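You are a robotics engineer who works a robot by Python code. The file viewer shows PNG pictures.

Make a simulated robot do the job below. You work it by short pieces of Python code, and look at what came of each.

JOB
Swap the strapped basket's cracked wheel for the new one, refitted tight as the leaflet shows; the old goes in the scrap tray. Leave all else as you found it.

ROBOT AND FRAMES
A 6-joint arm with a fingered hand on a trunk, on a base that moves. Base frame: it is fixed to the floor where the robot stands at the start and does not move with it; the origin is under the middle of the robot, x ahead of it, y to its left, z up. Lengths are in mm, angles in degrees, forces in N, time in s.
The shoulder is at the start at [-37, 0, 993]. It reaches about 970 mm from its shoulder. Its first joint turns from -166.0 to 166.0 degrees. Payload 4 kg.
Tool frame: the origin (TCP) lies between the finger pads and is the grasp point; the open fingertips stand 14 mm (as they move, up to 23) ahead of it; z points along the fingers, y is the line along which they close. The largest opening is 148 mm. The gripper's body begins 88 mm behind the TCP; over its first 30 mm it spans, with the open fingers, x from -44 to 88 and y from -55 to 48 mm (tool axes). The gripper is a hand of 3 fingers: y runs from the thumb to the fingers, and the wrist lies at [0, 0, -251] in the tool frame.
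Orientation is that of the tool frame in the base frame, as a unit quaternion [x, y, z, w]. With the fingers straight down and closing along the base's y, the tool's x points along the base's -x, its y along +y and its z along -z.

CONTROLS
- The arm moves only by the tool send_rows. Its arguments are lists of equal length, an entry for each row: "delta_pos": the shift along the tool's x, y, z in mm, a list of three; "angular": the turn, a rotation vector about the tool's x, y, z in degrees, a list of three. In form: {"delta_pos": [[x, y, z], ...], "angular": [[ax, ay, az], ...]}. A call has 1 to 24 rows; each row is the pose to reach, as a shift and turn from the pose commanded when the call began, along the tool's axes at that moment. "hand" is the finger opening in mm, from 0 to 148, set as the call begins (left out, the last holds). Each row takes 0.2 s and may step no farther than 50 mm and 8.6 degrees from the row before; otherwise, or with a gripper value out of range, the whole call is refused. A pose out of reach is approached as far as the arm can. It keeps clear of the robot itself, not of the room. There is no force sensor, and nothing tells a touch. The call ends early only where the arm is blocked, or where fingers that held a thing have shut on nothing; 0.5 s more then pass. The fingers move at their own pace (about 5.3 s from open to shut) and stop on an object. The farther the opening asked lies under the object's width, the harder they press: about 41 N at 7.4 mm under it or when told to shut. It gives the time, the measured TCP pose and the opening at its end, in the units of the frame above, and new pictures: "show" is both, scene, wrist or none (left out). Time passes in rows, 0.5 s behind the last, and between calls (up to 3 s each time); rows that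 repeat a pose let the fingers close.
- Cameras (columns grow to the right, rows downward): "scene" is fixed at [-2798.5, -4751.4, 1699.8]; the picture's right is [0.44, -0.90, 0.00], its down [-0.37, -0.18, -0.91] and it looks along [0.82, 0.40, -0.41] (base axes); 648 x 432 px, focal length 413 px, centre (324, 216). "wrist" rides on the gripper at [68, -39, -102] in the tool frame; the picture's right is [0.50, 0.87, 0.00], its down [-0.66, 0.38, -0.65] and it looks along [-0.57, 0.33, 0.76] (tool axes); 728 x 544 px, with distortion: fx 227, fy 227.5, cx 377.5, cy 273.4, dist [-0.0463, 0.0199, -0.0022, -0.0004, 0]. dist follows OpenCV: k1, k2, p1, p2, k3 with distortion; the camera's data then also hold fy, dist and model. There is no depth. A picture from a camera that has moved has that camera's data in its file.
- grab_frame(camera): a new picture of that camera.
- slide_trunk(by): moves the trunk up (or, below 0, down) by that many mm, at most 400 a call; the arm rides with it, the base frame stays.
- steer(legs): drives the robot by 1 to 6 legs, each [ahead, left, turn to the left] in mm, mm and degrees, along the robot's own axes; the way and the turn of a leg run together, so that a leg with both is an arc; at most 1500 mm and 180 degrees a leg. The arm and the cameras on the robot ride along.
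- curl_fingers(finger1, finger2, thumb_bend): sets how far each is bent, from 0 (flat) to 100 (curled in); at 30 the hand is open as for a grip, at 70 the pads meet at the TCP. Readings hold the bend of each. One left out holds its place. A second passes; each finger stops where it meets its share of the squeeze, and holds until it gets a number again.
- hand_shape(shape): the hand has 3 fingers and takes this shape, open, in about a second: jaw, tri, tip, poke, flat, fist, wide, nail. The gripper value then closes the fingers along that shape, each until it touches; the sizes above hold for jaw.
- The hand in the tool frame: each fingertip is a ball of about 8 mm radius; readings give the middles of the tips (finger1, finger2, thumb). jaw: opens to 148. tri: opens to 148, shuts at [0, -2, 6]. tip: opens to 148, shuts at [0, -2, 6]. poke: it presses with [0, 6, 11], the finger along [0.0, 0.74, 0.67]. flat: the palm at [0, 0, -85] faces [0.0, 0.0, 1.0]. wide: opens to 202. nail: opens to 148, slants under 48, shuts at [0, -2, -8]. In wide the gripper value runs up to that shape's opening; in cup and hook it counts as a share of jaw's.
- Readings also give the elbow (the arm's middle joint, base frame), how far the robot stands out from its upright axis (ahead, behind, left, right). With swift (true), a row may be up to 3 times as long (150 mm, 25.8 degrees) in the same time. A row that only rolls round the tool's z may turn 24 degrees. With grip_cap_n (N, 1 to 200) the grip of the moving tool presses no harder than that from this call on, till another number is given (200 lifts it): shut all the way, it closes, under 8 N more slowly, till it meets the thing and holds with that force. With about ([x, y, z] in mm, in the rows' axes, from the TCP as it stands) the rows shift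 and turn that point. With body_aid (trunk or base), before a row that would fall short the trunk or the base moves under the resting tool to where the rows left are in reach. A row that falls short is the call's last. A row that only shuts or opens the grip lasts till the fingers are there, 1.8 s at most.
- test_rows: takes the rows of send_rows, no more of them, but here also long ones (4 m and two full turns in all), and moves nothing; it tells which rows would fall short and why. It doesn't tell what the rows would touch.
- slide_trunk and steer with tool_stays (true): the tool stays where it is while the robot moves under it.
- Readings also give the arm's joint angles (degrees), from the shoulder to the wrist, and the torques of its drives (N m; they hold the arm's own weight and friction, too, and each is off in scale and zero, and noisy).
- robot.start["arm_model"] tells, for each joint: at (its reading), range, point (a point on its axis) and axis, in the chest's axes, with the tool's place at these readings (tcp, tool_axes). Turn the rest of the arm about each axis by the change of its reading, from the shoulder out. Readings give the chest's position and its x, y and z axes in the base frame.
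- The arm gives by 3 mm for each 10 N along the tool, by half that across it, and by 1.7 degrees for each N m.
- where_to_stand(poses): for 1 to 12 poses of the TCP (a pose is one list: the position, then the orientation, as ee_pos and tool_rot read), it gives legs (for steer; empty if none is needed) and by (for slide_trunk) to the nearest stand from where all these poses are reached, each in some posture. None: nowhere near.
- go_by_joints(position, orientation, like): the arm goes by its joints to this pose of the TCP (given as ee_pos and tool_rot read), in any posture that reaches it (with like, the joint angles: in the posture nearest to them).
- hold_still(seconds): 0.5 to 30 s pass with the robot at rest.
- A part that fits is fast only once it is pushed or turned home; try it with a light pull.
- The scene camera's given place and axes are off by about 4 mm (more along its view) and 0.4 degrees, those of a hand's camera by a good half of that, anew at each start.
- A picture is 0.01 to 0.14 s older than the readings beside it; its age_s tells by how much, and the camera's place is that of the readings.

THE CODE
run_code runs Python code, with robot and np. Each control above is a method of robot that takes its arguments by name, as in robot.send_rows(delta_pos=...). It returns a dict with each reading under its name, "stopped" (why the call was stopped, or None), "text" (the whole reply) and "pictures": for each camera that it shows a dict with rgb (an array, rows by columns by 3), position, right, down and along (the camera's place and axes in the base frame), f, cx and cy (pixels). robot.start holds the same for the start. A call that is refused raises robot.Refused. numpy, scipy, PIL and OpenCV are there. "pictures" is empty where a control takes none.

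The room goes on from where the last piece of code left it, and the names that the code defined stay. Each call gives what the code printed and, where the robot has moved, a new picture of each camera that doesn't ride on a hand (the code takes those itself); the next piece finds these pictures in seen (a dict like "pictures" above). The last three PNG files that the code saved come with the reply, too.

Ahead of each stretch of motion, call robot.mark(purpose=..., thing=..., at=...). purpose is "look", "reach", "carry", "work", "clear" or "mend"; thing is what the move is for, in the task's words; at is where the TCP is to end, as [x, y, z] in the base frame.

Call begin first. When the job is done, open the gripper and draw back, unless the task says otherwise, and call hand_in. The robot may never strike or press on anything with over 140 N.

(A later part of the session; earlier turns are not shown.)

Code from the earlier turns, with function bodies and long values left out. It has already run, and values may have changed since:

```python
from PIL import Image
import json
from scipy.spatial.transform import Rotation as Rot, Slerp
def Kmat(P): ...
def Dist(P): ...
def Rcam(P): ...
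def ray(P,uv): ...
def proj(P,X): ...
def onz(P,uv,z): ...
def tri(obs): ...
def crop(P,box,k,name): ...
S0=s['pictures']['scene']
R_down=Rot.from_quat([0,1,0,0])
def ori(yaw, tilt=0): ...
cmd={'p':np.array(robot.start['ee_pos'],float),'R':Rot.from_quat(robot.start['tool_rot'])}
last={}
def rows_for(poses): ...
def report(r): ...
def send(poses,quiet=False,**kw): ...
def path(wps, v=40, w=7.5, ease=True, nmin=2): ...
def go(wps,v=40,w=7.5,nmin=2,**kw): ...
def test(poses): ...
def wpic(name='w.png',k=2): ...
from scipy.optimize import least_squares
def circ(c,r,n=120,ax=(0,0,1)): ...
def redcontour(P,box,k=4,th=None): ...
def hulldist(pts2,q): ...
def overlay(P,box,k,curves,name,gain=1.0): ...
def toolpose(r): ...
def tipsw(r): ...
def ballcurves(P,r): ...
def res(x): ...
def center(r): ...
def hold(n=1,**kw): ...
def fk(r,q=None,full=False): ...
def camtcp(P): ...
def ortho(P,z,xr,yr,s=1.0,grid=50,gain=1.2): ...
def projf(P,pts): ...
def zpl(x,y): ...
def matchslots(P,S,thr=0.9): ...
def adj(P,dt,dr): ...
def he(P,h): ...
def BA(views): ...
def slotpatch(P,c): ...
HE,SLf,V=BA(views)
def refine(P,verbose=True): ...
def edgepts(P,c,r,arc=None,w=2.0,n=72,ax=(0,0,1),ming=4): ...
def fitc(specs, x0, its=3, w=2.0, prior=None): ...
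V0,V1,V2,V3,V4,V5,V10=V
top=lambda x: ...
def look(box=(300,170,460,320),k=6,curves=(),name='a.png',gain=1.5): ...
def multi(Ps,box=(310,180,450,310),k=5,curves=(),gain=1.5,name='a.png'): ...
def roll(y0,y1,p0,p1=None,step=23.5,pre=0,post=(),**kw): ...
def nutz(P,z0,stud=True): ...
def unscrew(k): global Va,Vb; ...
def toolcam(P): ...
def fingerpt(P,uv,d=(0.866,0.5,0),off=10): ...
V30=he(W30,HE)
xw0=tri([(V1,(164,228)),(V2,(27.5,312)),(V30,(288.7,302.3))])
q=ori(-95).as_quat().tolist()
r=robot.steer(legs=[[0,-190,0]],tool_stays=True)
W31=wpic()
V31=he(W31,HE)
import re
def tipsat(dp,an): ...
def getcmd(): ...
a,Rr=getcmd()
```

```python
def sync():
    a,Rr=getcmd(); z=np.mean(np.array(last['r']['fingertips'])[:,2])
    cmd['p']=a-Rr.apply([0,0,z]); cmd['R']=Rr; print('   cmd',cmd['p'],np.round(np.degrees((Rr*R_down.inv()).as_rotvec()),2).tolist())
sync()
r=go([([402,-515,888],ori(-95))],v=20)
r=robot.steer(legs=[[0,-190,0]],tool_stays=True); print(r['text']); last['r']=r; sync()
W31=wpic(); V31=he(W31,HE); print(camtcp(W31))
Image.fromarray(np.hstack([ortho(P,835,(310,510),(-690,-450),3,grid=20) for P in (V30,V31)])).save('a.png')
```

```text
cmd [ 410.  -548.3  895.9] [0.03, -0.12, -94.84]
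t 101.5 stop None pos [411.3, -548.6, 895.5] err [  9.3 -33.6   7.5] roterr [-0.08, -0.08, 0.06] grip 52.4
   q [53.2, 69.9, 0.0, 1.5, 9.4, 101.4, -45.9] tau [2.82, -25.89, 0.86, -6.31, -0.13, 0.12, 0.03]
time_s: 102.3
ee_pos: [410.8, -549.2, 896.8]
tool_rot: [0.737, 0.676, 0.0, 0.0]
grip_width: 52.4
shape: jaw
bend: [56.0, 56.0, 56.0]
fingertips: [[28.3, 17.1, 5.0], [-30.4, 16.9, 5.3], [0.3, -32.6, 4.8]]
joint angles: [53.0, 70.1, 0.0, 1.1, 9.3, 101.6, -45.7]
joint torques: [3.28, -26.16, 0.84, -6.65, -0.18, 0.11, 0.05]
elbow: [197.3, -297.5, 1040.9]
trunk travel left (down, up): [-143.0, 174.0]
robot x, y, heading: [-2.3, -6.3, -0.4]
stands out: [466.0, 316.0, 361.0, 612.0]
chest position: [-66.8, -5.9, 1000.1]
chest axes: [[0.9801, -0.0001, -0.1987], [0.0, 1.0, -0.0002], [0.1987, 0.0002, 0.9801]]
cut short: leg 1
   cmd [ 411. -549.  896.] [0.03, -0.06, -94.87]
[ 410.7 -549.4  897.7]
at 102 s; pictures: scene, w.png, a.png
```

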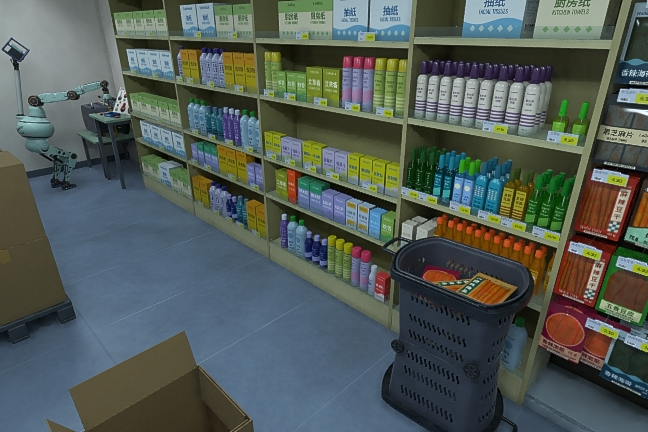

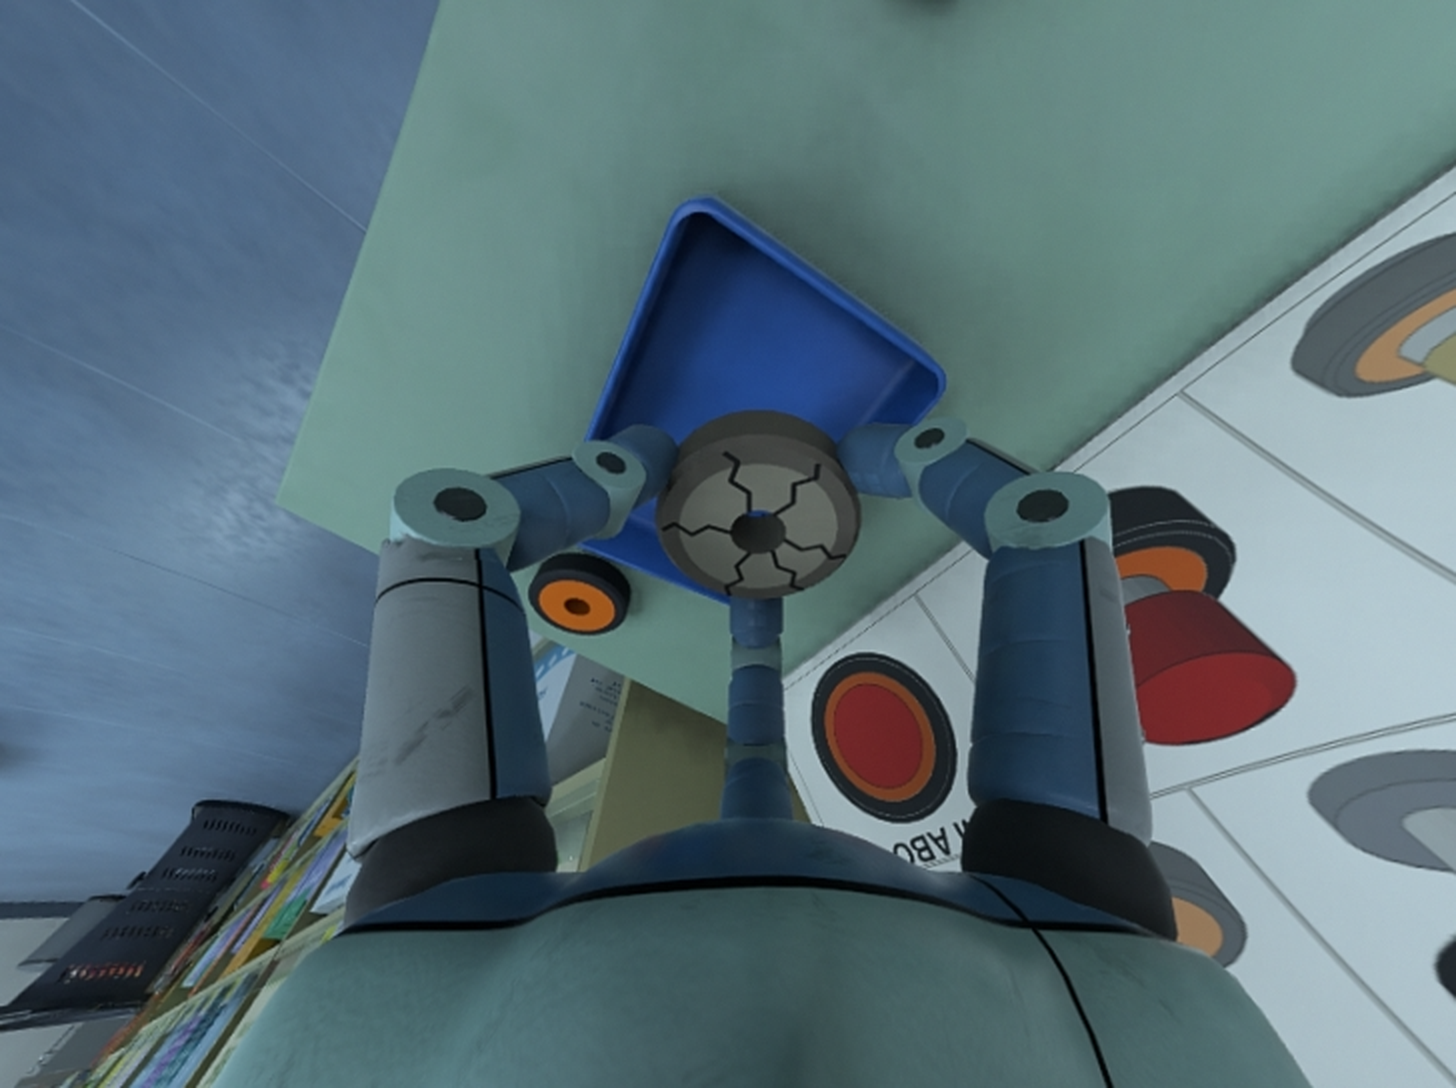

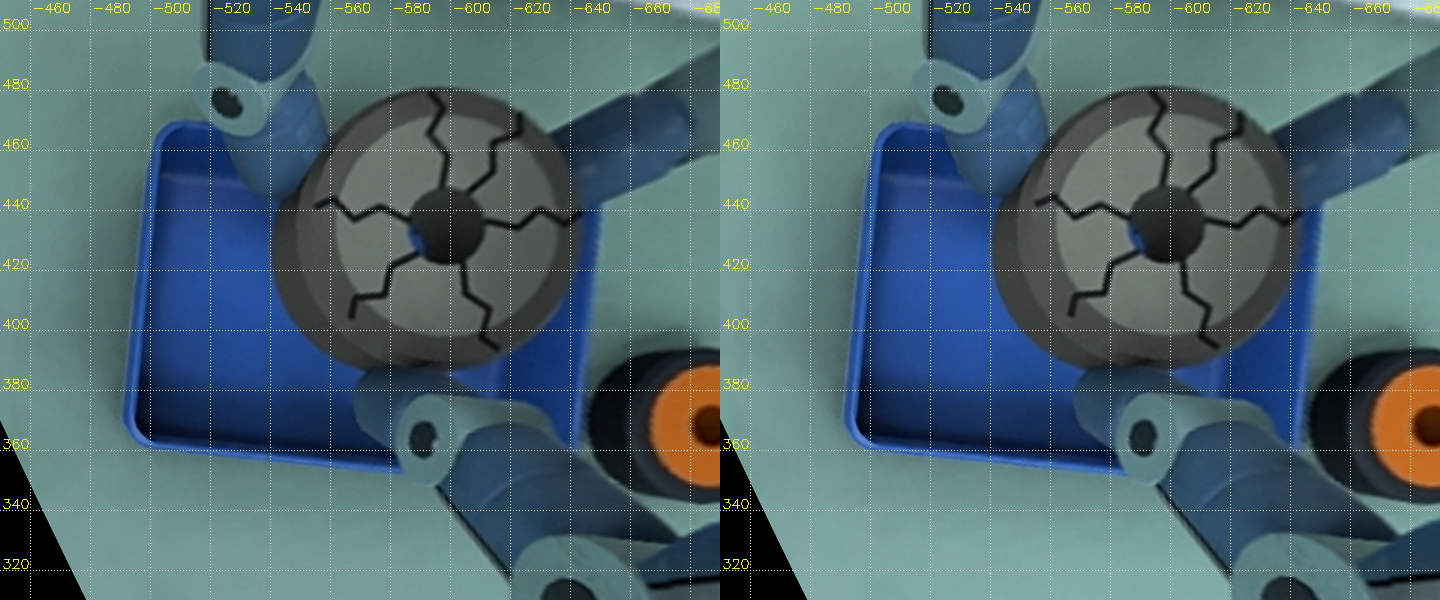

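```python
for p in ([402,-515,888],[385,-510,896],[411,-549,870],[380,-450,900]):
    print(p); test([(p,ori(-95))])
q0=np.array(r['joint angles'])
for e in (0,2,5,8,11,15,20,30,45):
    q=q0.copy();q[3]=e; t,Rt,ax=fk(r,q,True); print(e,round(np.linalg.norm(ax[5][0]-ax[1][0]),1))
```

```text
[402, -515, 888]
would fall short: row 1 (row 1: joint 3 at its end (1 is at the shoulder); short by 36.0 mm and 0.0 degrees; another posture of the arm reaches the last pose; with body_aid the robot looks for a place from which the rows are in reach)
fingertips at the last pose, as now bent (base frame): [[421.0, -488.0, 883.0], [416.0, -546.0, 883.0], [369.0, -512.0, 883.0]]
[385, -510, 896]
would fall short: row 1 (row 1: joint 3 at its end (1 is at the shoulder); short by 47.0 mm and 0.0 degrees; another posture of the arm reaches the last pose; with body_aid the robot looks for a place from which the rows are in reach)
fingertips at the last pose, as now bent (base frame): [[404.0, -483.0, 891.0], [399.0, -541.0, 891.0], [352.0, -507.0, 891.0]]
[411, -549, 870]
would fall short: row 1 (row 1: joint 3 at its end (1 is at the shoulder); short by 9.0 mm and 0.0 degrees; another posture of the arm reaches the last pose; with body_aid the robot looks for a place from which the rows are in reach)
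fingertips at the last pose, as now bent (base frame): [[430.0, -522.0, 865.0], [425.0, -580.0, 865.0], [378.0, -546.0, 865.0]]
[380, -450, 900]
would fall short: row 1 (row 1: joint 3 at its end (1 is at the shoulder); short by 103.0 mm and 0.0 degrees; another posture of the arm reaches the last pose; with body_aid the robot looks for a place from which the rows are in reach)
fingertips at the last pose, as now bent (base frame): [[399.0, -423.0, 895.0], [394.0, -481.0, 895.0], [347.0, -447.0, 895.0]]
0 720.0
2 721.2
5 722.7
8 723.6
11 724.0
15 723.8
20 722.3
30 715.2
45 694.4
at 102 s; pictures: scene
```

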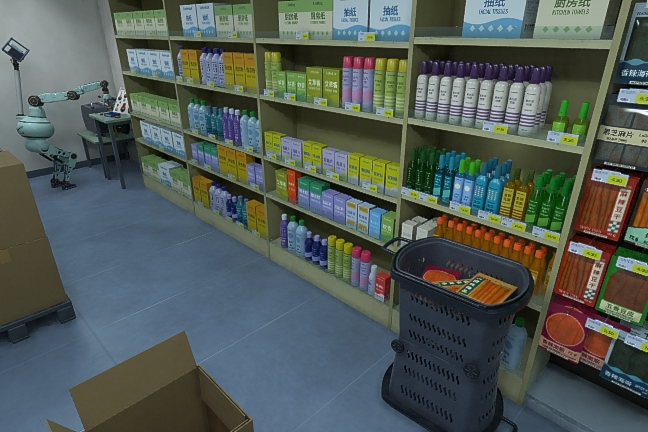

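```python
def ik(r,p,R,q0):
    def res(q):
        t,Rt,_=fk(r,q,True); return np.r_[t-p,300*(Rot.from_matrix(Rt)*R.inv()).as_rotvec(),q[2]]
    return least_squares(res,q0).x
pt=np.array([400,-505,905.]); q1=ik(r,pt,ori(-95),np.array([52,45,0,50,9,78,-48.])); print(q1)
pp=np.array([fk(r,q0+(q1-q0)*t) for t in np.linspace(0,1,9)]); print(pp)
if pp[:,2].min()>885:
    robot.mark(purpose='mend',thing='cracked wheel',at=pt.tolist())
    r=robot.go_by_joints(position=pt.tolist(),orientation=ori(-95).as_quat().tolist(),like=q1.tolist()); last['r']=r; print(r['text']); sync()
```

```text
[ 51.5  44.6   0.   50.9   9.2  77.5 -48. ]
[[ 411.3 -549.3  896.5]
 [ 415.  -549.   899.2]
 [ 417.2 -547.2  901.5]
 [ 418.  -543.8  903.3]
 [ 417.3 -539.   904.6]
 [ 415.2 -532.7  905.4]
 [ 411.6 -524.9  905.8]
 [ 406.5 -515.6  905.6]
 [ 400.  -505.   905. ]]
time_s: 104.1
ee_pos: [399.8, -505.1, 905.4]
tool_rot: [0.737, 0.676, 0.001, 0.002]
grip_width: 52.6
shape: jaw
bend: [57.0, 56.0, 56.0]
fingertips: [[29.2, 16.3, 5.5], [-30.4, 16.9, 5.3], [0.3, -32.6, 4.8]]
joint angles: [51.6, 44.5, 0.0, 50.9, 9.2, 77.4, -48.2]
joint torques: [2.65, -23.13, 1.04, -6.92, -0.24, 0.08, 0.04]
elbow: [186.1, -231.5, 1194.7]
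trunk travel left (down, up): [-143.0, 174.0]
robot x, y, heading: [-2.3, -6.3, -0.4]
stands out: [454.0, 316.0, 360.0, 569.0]
chest position: [-66.8, -6.1, 1000.0]
chest axes: [[0.9801, 0.0, -0.1987], [0.0, 1.0, 0.0], [0.1987, 0.0, 0.9801]]
   cmd [ 400.  -505.   905.2] [0.0, 0.0, -95.01]
at 104 s; pictures: scene
```

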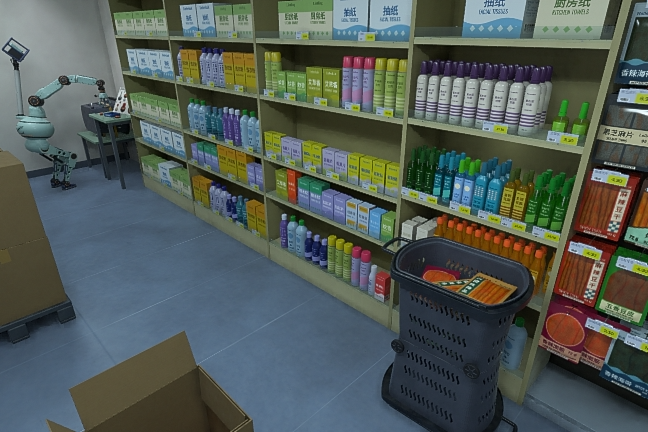

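```python
robot.mark(purpose='carry',thing='cracked wheel',at=[418,-571,822])
r=robot.steer(legs=[[0,-190,0]],tool_stays=True); print(r['text']); last['r']=r; sync()
W31=wpic(); V31=he(W31,HE); print(camtcp(W31))
Image.fromarray(np.hstack([ortho(P,835,(310,510),(-690,-450),3,grid=20) for P in (V30,V31)])).save('a.png')
```

```text
time_s: 108.5
ee_pos: [398.2, -504.3, 905.2]
tool_rot: [0.738, 0.675, 0.0, -0.002]
grip_width: 52.6
shape: jaw
bend: [57.0, 56.0, 56.0]
fingertips: [[29.2, 16.3, 5.5], [-30.4, 16.9, 5.3], [0.3, -32.6, 4.8]]
joint angles: [38.1, 20.7, 0.0, 90.8, 8.3, 60.0, -36.9]
joint torques: [1.16, -17.86, 0.82, -6.7, -0.14, 0.08, 0.01]
elbow: [158.7, -298.5, 1296.7]
trunk travel left (down, up): [-143.0, 174.0]
robot x, y, heading: [-0.8, -197.6, -0.2]
stands out: [457.0, 316.0, 361.0, 379.0]
chest position: [-68.3, -194.0, 999.7]
chest axes: [[0.9801, -0.0031, -0.1987], [0.0031, 1.0, -0.0001], [0.1987, -0.0005, 0.9801]]
   cmd [ 398.3 -505.1  905.2] [0.14, 0.22, -95.07]
[ 398.6 -505.7  905.9]
at 108 s; pictures: scene, w.png, a.png
```

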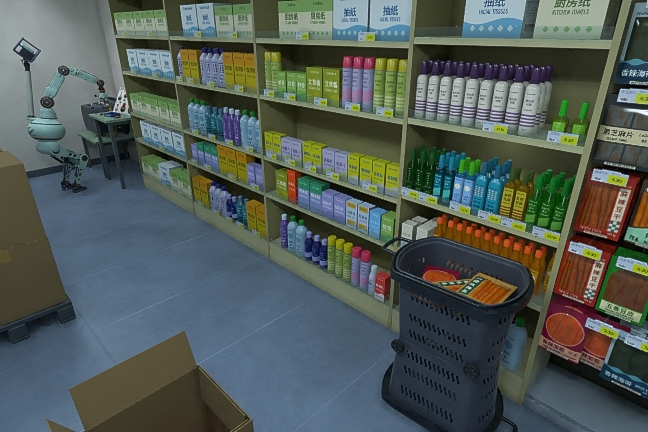

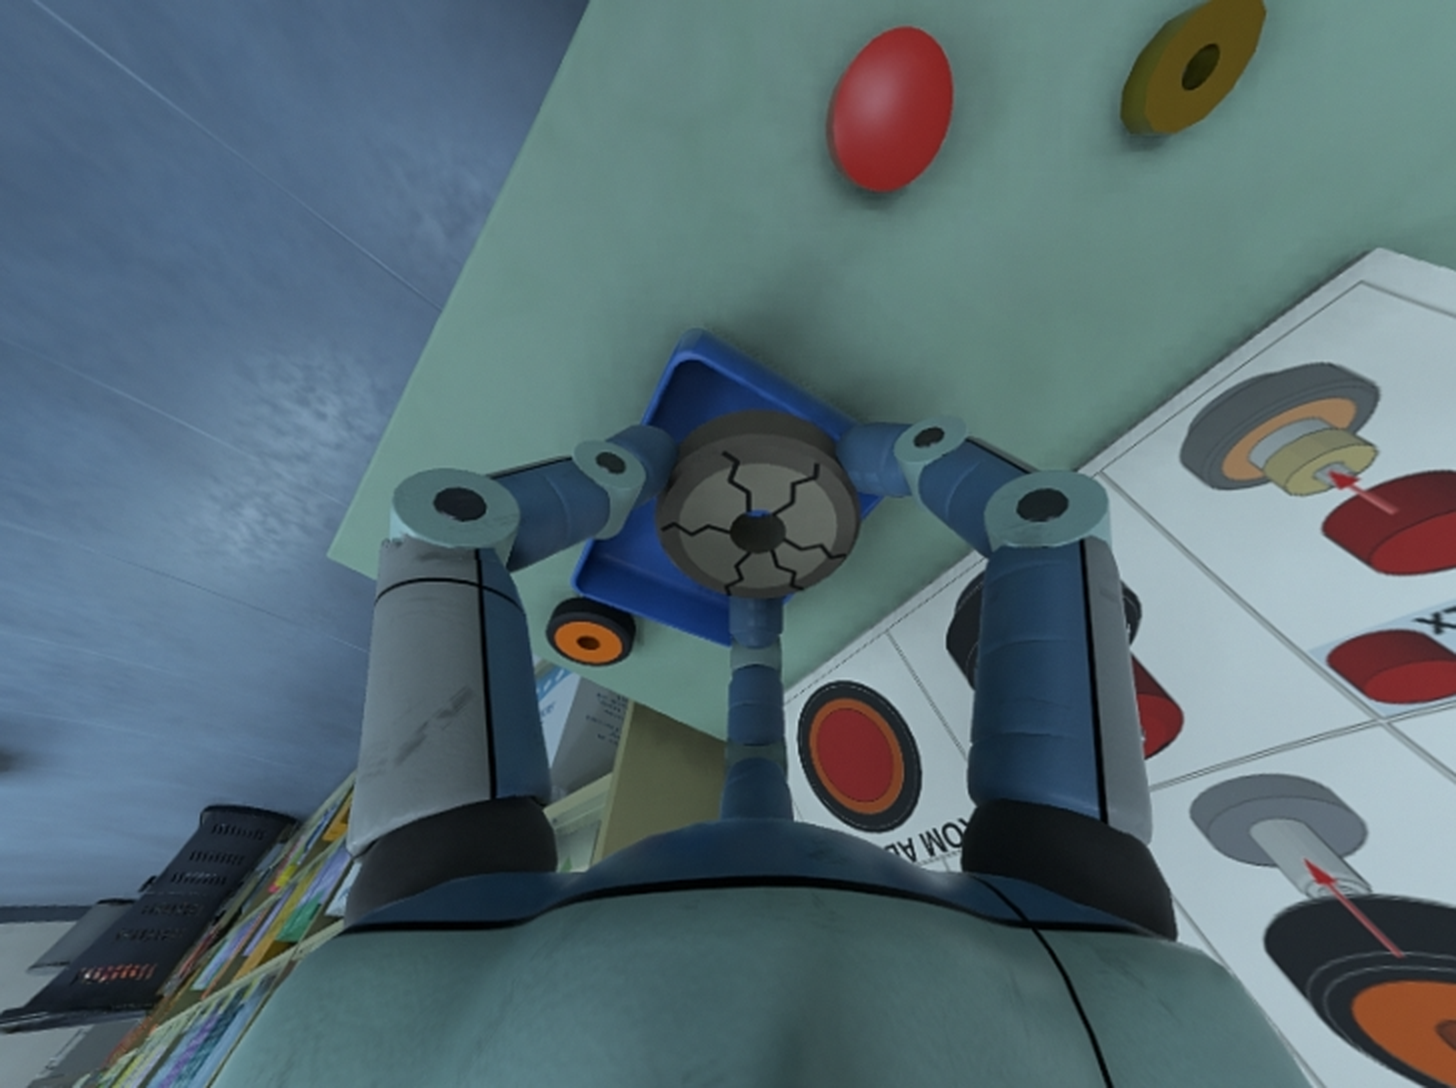

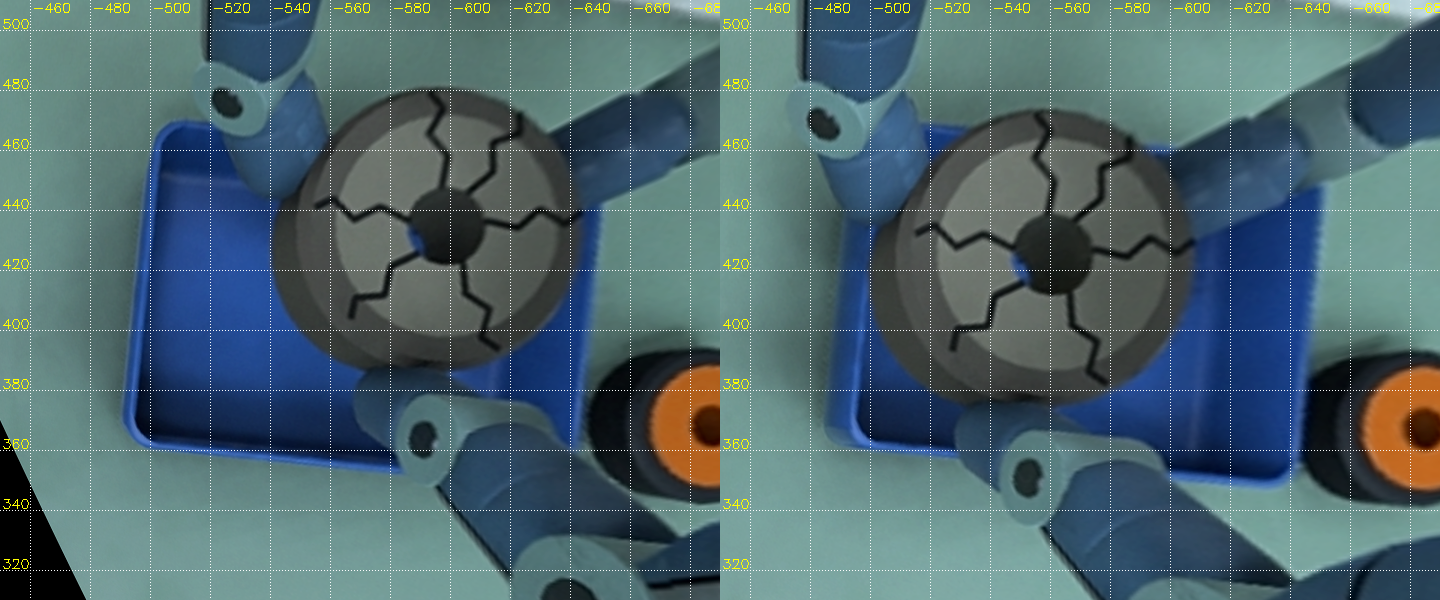

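```python
TR=np.array([418.3,-572,822.])
r=go([([416,-564,880],ori(-95.3)),(TR+[0,0,30],ori(-95.5)),(TR+[0,0,12],ori(-95.5))],v=24); W32=wpic(); V32=he(W32,HE); print(camtcp(W32))
Image.fromarray(ortho(V32,835,(310,510),(-690,-450),4,grid=20)).save('a.png')
```

```text
t 110.1 stop None pos [418.7, -572.7, 834.0] err [ 0.4 -0.7 -0. ] roterr [0.0, 0.0, 0.07] grip 52.6
   q [41.2, 34.1, 0.0, 80.3, 8.9, 57.2, -40.1] tau [2.13, -20.96, 0.8, -6.18, -0.06, 0.03, -0.02]
[ 417.7 -573.1  835.4]
at 110 s; pictures: scene, w.png, a.png
```

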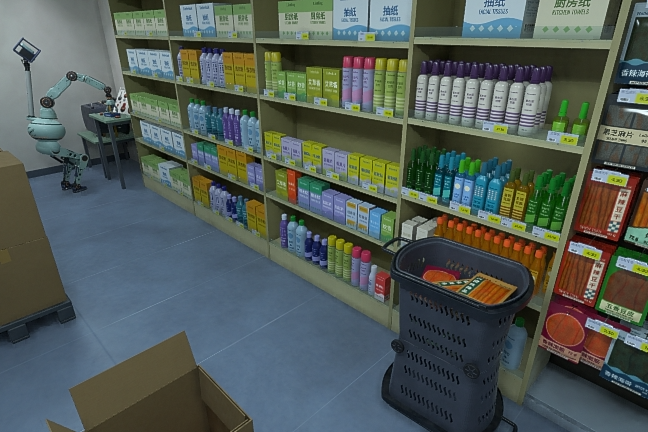

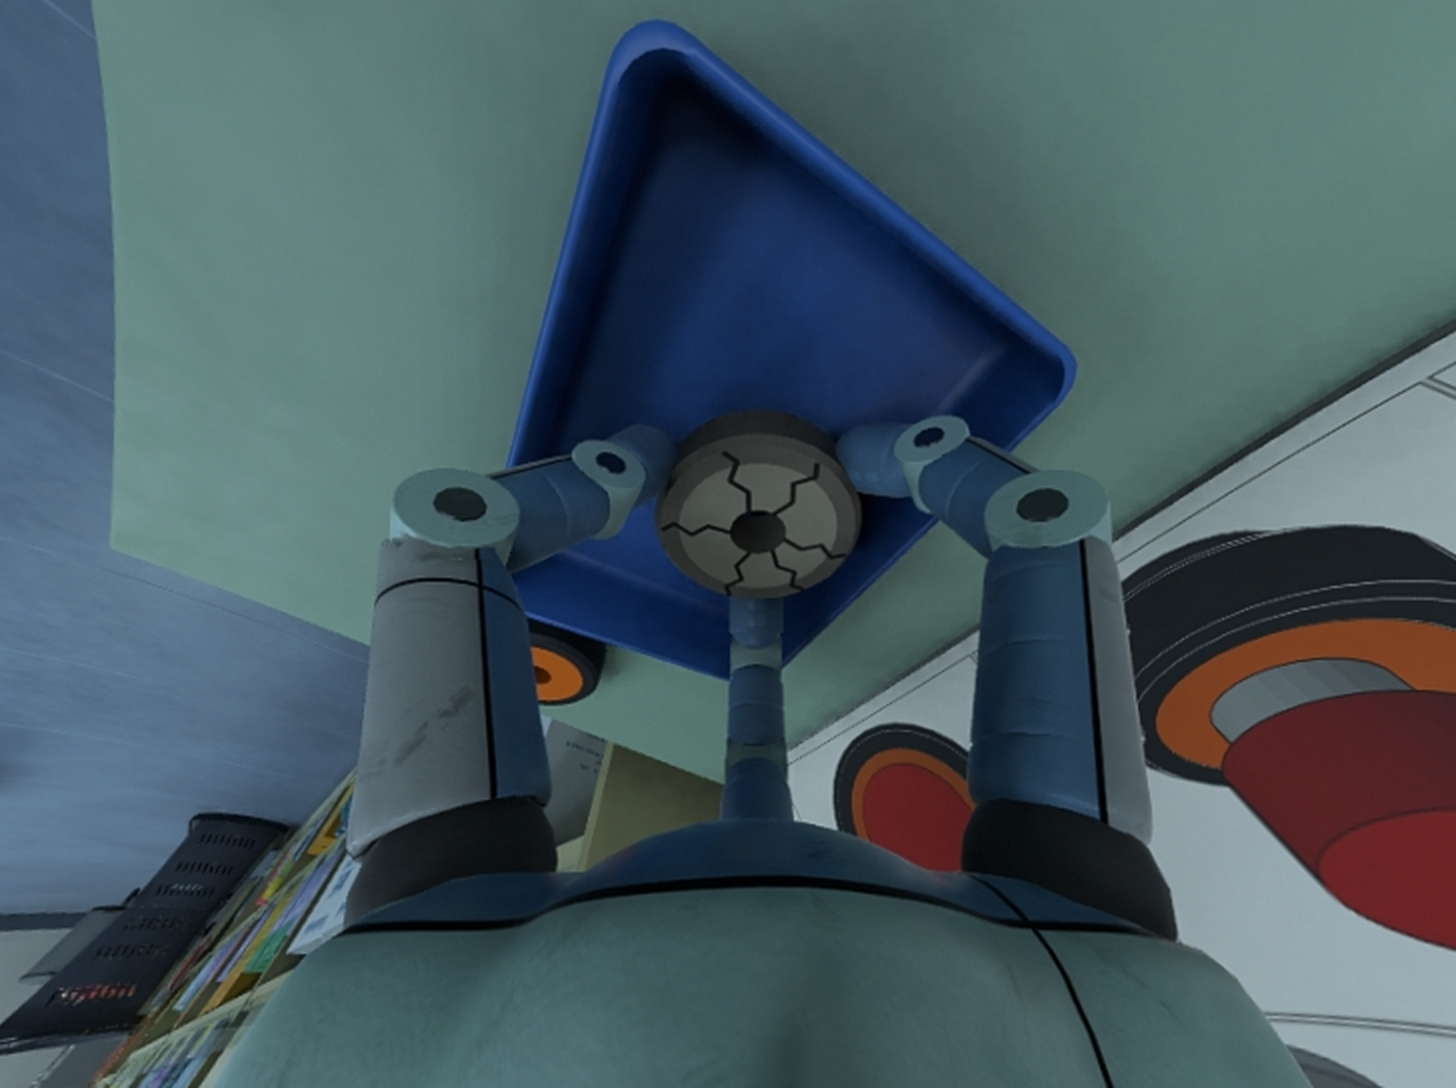

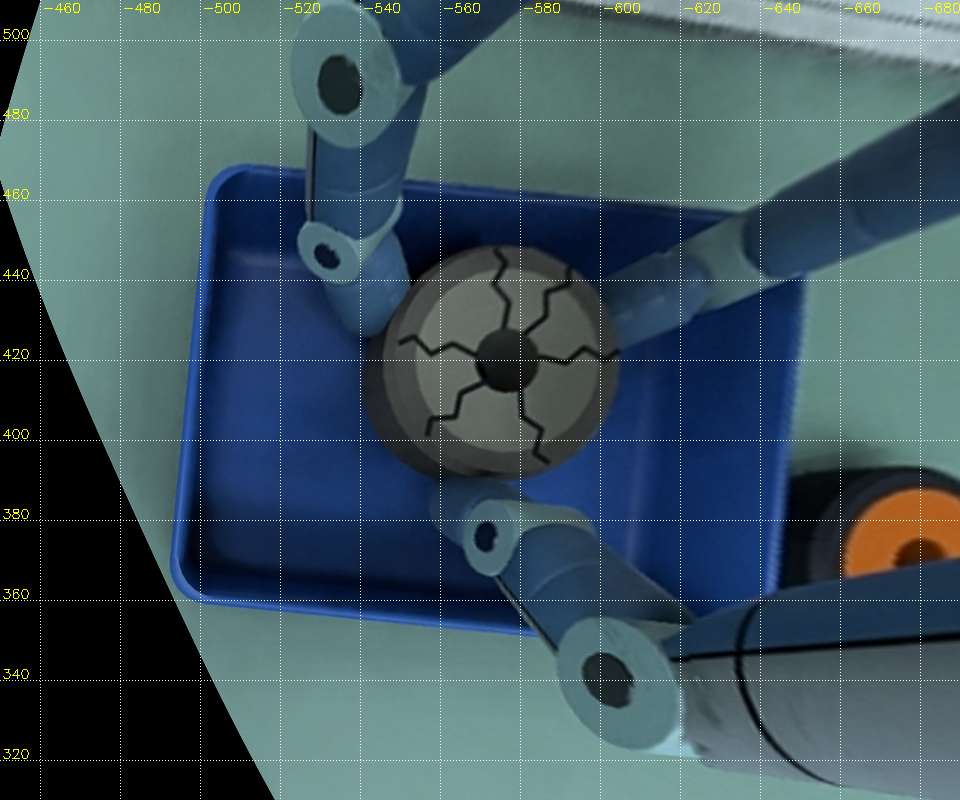

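```python
r=send([(TR+[0,0,d],cmd['R']) for d in (6,1,-1.5)]); W33=wpic(None); print(camtcp(W33))
robot.mark(purpose='clear',thing='cracked wheel',at=(TR+[0,0,55]).tolist())
r=send([(TR+[0,0,d],cmd['R']) for d in (-1.5,1,10,25,42,55)],hand=63); W34=wpic(); V34=he(W34,HE); print(camtcp(W34))
def vert(obs):
    A=[];b=[]
    for P,uv in obs:
        o,d=ray(P,uv); n=np.array([-d[1],d[0]]);n/=np.linalg.norm(n);A.append(n);b.append(n@o[:2])
    x=np.linalg.lstsq(np.array(A),np.array(b),rcond=None)[0]; return x,np.array(A)@x-b
print('shelf front edge',vert([(V2,(73,338)),(V2,(1,388)),(V30,(314,340)),(V30,(296,434)),(V32,(305,372)),(V1,(78,435)),(S0,(131.5,116))]))
print('shelf back edge',vert([(V30,(396,393)),(V1,(171,470))]))
xw=fitc([(P,lambda x:(x[:3],x[3]),None) for P in (V30,V31,V1)],[365.3,-706,820,22],w=3,its=4)
Image.fromarray(ortho(V34,835,(310,510),(-760,-450),4,grid=20)).save('a.png')
```

```text
t 110.9 stop None pos [418.7, -571.9, 820.4] err [ 0.4  0.1 -0.1] roterr [0.0, 0.0, 0.07] grip 52.6
   q [41.0, 35.1, 0.0, 80.8, 9.1, 55.7, -40.2] tau [2.15, -21.33, 1.12, -6.46, -0.11, 0.09, -0.02]
[ 418.4 -574.   821.5]
t 113.2 stop None pos [417.9, -571.5, 880.0] err [-0.4  0.5  3. ] roterr [0.0, 0.0, -0.09] grip 64.1
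   q [41.7, 31.0, 0.0, 78.0, 8.6, 62.5, -39.7] tau [1.72, -20.18, 1.04, -6.6, -0.17, 0.15, -0.01]
[ 418.7 -571.8  879.5]
shelf front edge (array([ 424.5, -830.5]), array([ 0.1,  2.9,  2.1, -2.4,  2.7, -4.9,  0.8]))
shelf back edge (array([ 605.1, -880.1]), array([0., 0.]))
   fit [366.42, -716.79, 814.28, 25.13] n [56, 60, 52] mad 0.3
at 113 s; pictures: scene, w.png, a.png
```

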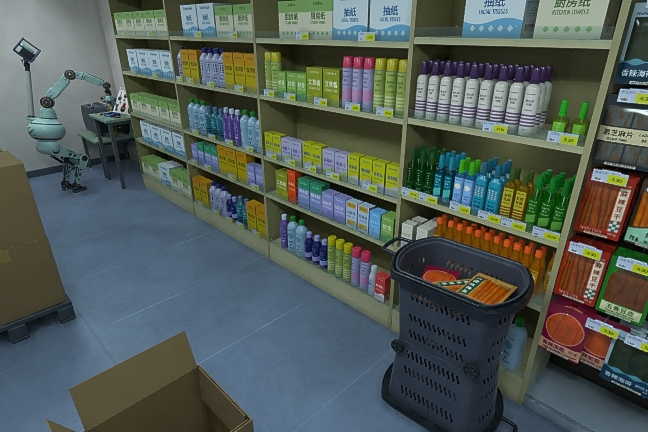

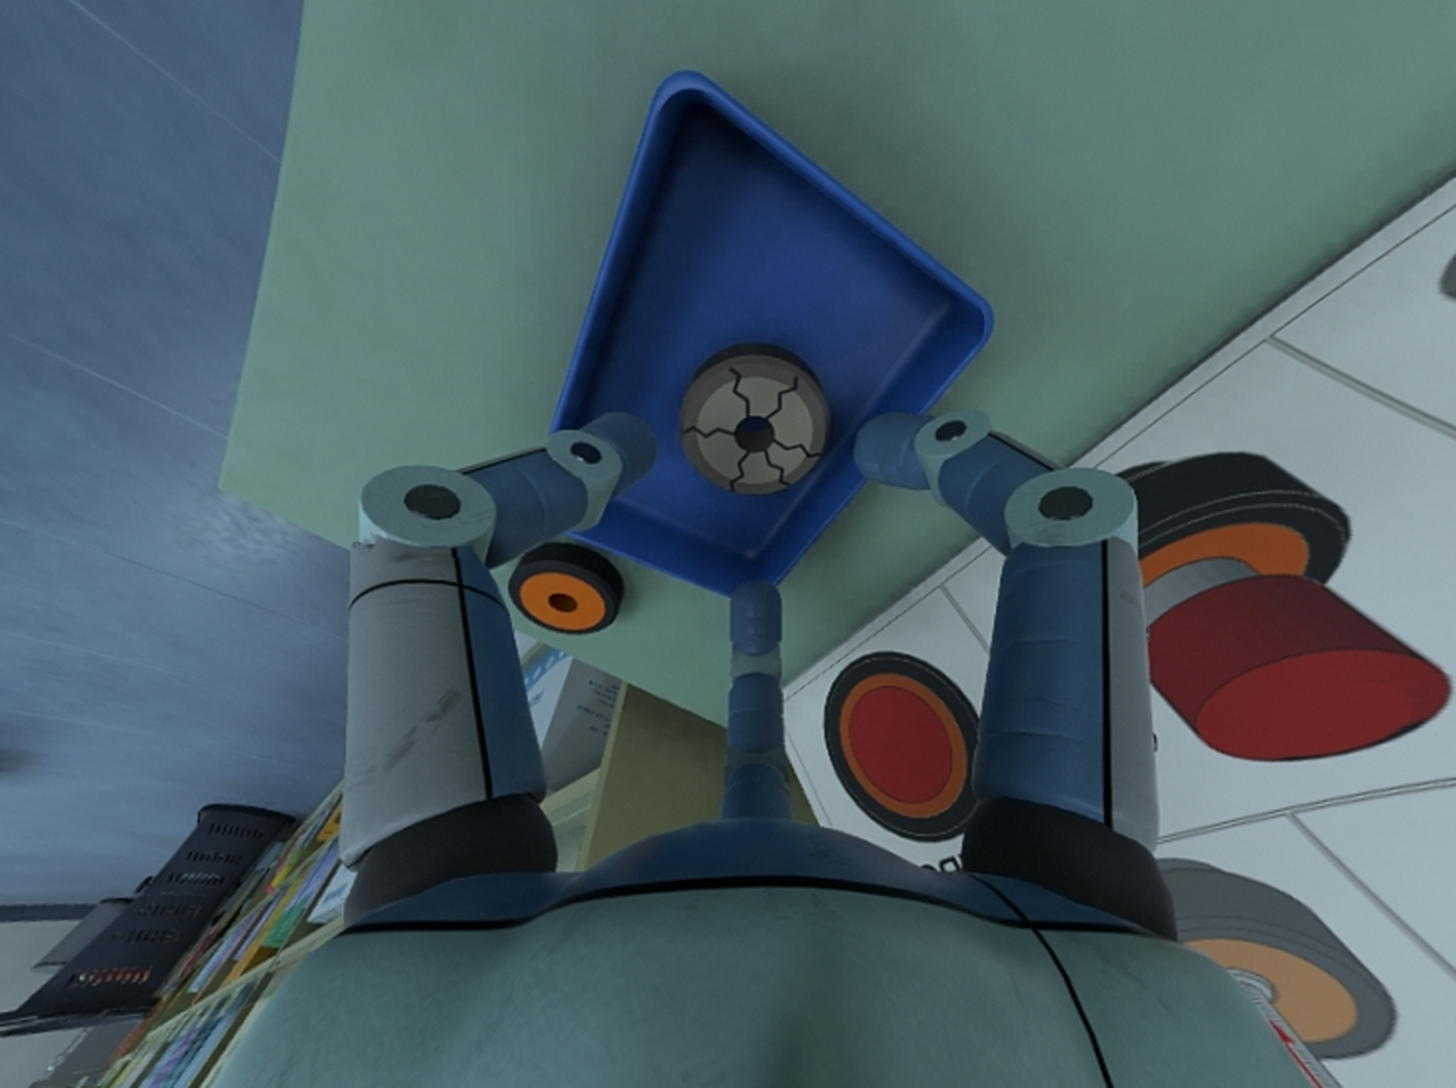

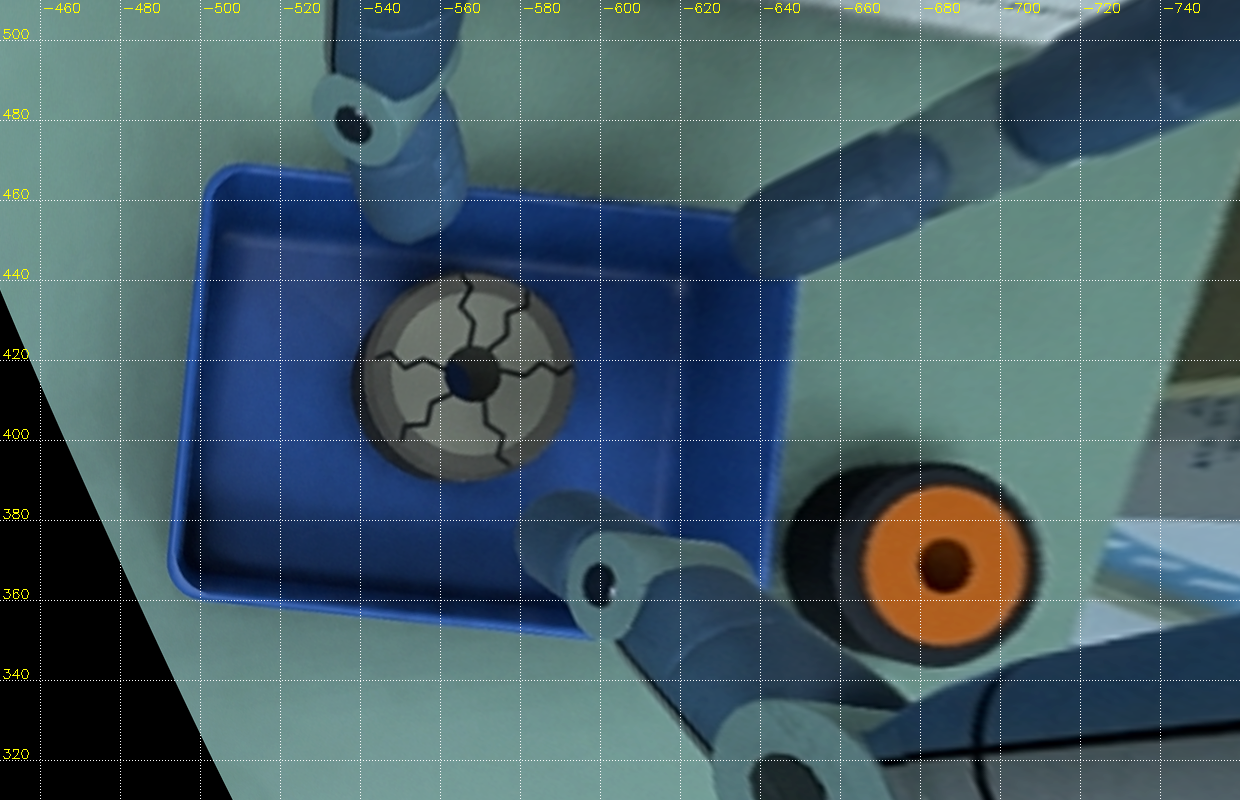

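```python
NW=onz(V34,(281,301),821.3); print(NW)
tg=([NW[0],NW[1],858],ori(-124))
t=robot.test_rows(**dict(zip(('delta_pos','angular'),rows_for([([NW[0],NW[1],900],ori(-124)),tg,([NW[0],NW[1],817],ori(-124))]))))['text']; print(t)
if t.startswith('every'):
    robot.mark(purpose='reach',thing='new wheel',at=[NW[0],NW[1],817.5])
    r=go([([376,-680,882],ori(-119)),tg],v=30,hand=76); W35=wpic(); V35=he(W35,HE); print(camtcp(W35))
    xw=fitc([(P,lambda x:(x[:3],x[3]),None) for P in (V34,V35)],[*NW,22],w=4,its=4)
    multi([V35],box=(300,160,460,330),k=6,curves=[circ(xw[:3],xw[3])])
```

```text
[ 366.9 -703.5  821.3]
every row is in reach
fingertips at the last pose, as now bent (base frame): [[403.0, -687.0, 811.0], [364.0, -743.0, 812.0], [334.0, -681.0, 811.0]]
t 115.1 stop None pos [367.2, -703.2, 860.6] err [0.3 0.3 2.6] roterr [0.05, 0.16, -0.05] grip 76.0
   q [53.6, 43.6, 0.0, 60.9, 9.8, 68.9, -22.7] tau [2.27, -23.04, 0.83, -6.58, -0.2, 0.09, 0.0]
[ 366.1 -703.6  860.7]
   fit [367.11, -707.88, 818.06, 22.23] n [72, 72] mad 0.2
at 115 s; pictures: scene, w.png, a.png
```

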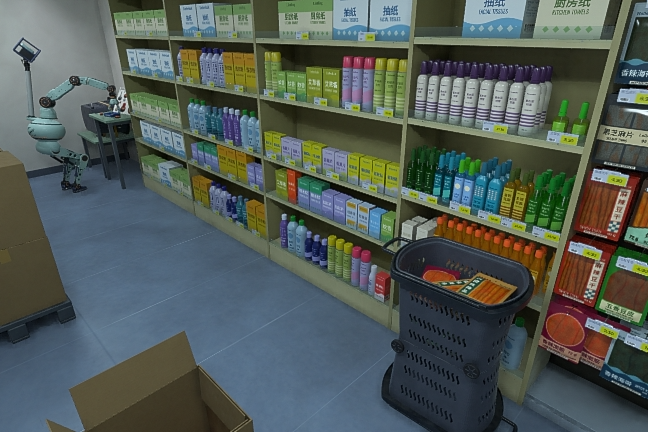

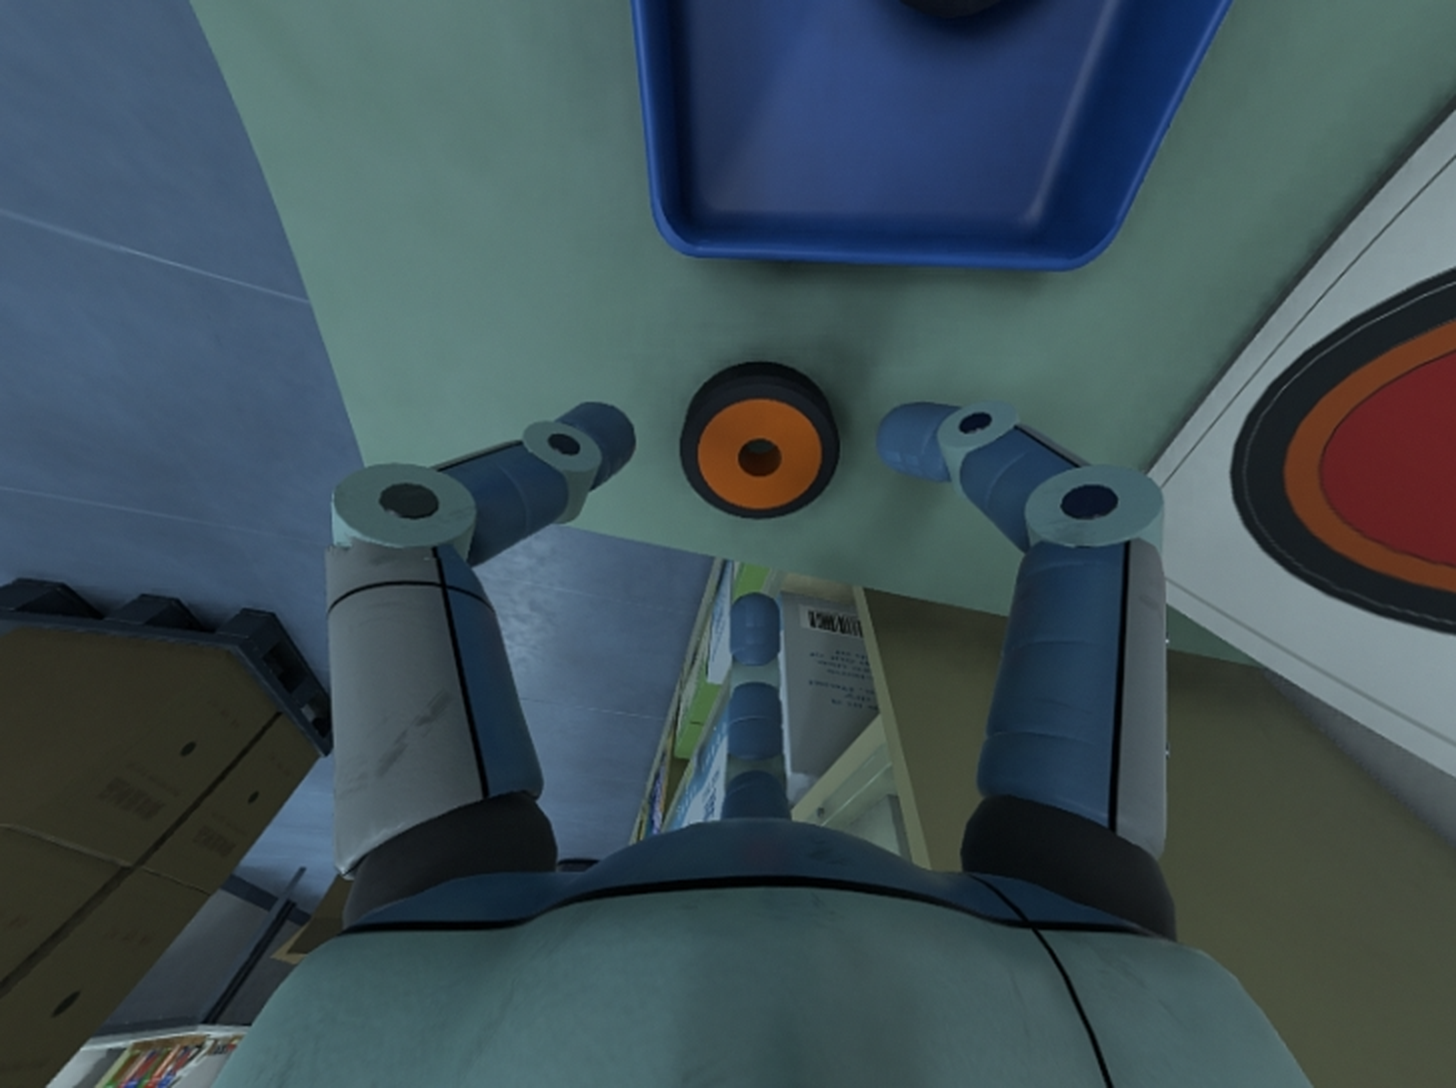

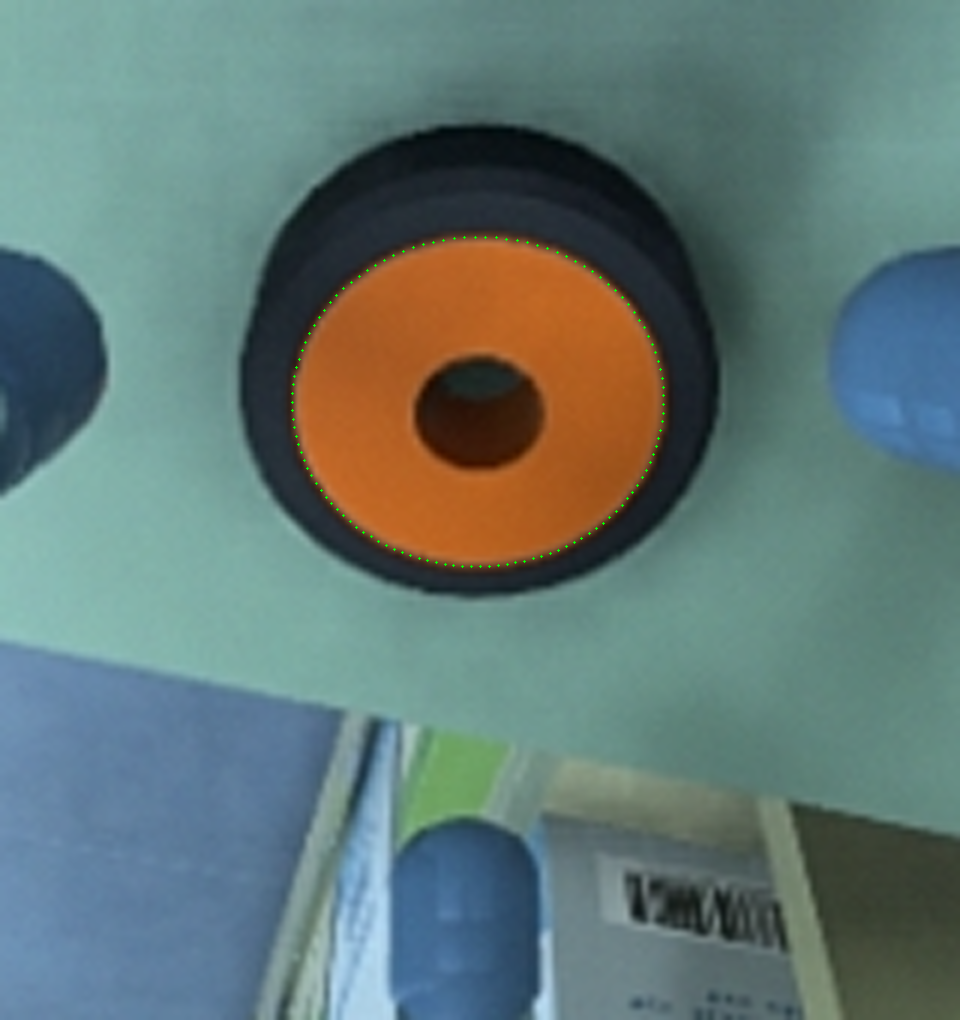

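```python
NW=np.array([367.3,-707,816.])
r=send([(NW+[0,0,d],cmd['R']) for d in (34,20,9,3,0.5)],hand=70); W36=wpic(None); V36=he(W36,HE); t=camtcp(W36); print(t)
x=fitc([(V36,lambda x:(x[:3],22.0),None)],xw[:3],w=4,its=4)
x=fitc([(V36,lambda x:([x[0],x[1],819.2],x[2]),None)],[*x[:2],22],w=3)
d=np.r_[x[:2]-t[:2],0]; print('off',d)
if np.linalg.norm(d)<4:
    p=cmd['p']+d*0.8+[0,0,-0.5]
    r=send([(p,cmd['R'])]*4,hand=0,grip_cap_n=20); center(r); W37=wpic(None)
    robot.mark(purpose='carry',thing='new wheel',at=[518.5,-108.3,869])
    r=send([(p+[0,0,d],cmd['R']) for d in (3,12,28,48)]); center(r); W38=wpic(None)
    multi([W36,W37,W38],box=(310,185,450,325),k=4)
```

```text
t 116.5 stop None pos [367.1, -706.7, 818.4] err [-0.2  0.3  1.9] roterr [-0.05, 0.1, 0.05] grip 69.5
   q [53.2, 46.7, 0.0, 62.1, 10.1, 64.5, -23.1] tau [2.53, -23.4, 1.03, -6.09, -0.13, -0.03, -0.01]
[ 364.7 -709.   818.5]
   fit [365.91, -708.01, 819.49] n [72] mad 0.11
   fit [365.9, -708.24, 22.06] n [72] mad 0.11
off [1.2 0.7 0. ]
t 117.8 stop None pos [368.3, -706.3, 815.6] err [ 0.1  0.1 -0.4] roterr [-0.05, 0.1, 0.05] grip 51.9
   q [53.0, 46.8, 0.0, 62.0, 10.1, 64.4, -23.0] tau [2.85, -23.62, 0.86, -6.43, -0.09, 0.07, -0.01]
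   tips [[29.1, 17.3, 6.2], [-29.0, 16.6, 5.2], [0.1, -33.3, 5.5]] centre(tool) [0.25, 0.22, 5.63] dia 51.0 world [368.62, -706.22, 809.97]
t 119.1 stop None pos [369.7, -706.3, 865.8] err [1.5 0.1 1.8] roterr [-0.26, -0.01, -0.05] grip 51.9
   q [53.6, 44.0, 0.0, 59.1, 9.7, 70.1, -22.5] tau [2.36, -23.22, 1.09, -6.97, -0.12, 0.12, 0.04]
   tips [[29.1, 17.3, 6.2], [-29.0, 16.6, 5.2], [0.5, -33.1, 5.2]] centre(tool) [0.25, 0.36, 5.53] dia 50.9 world [370.14, -706.32, 860.27]
at 119 s; pictures: scene, a.png
```

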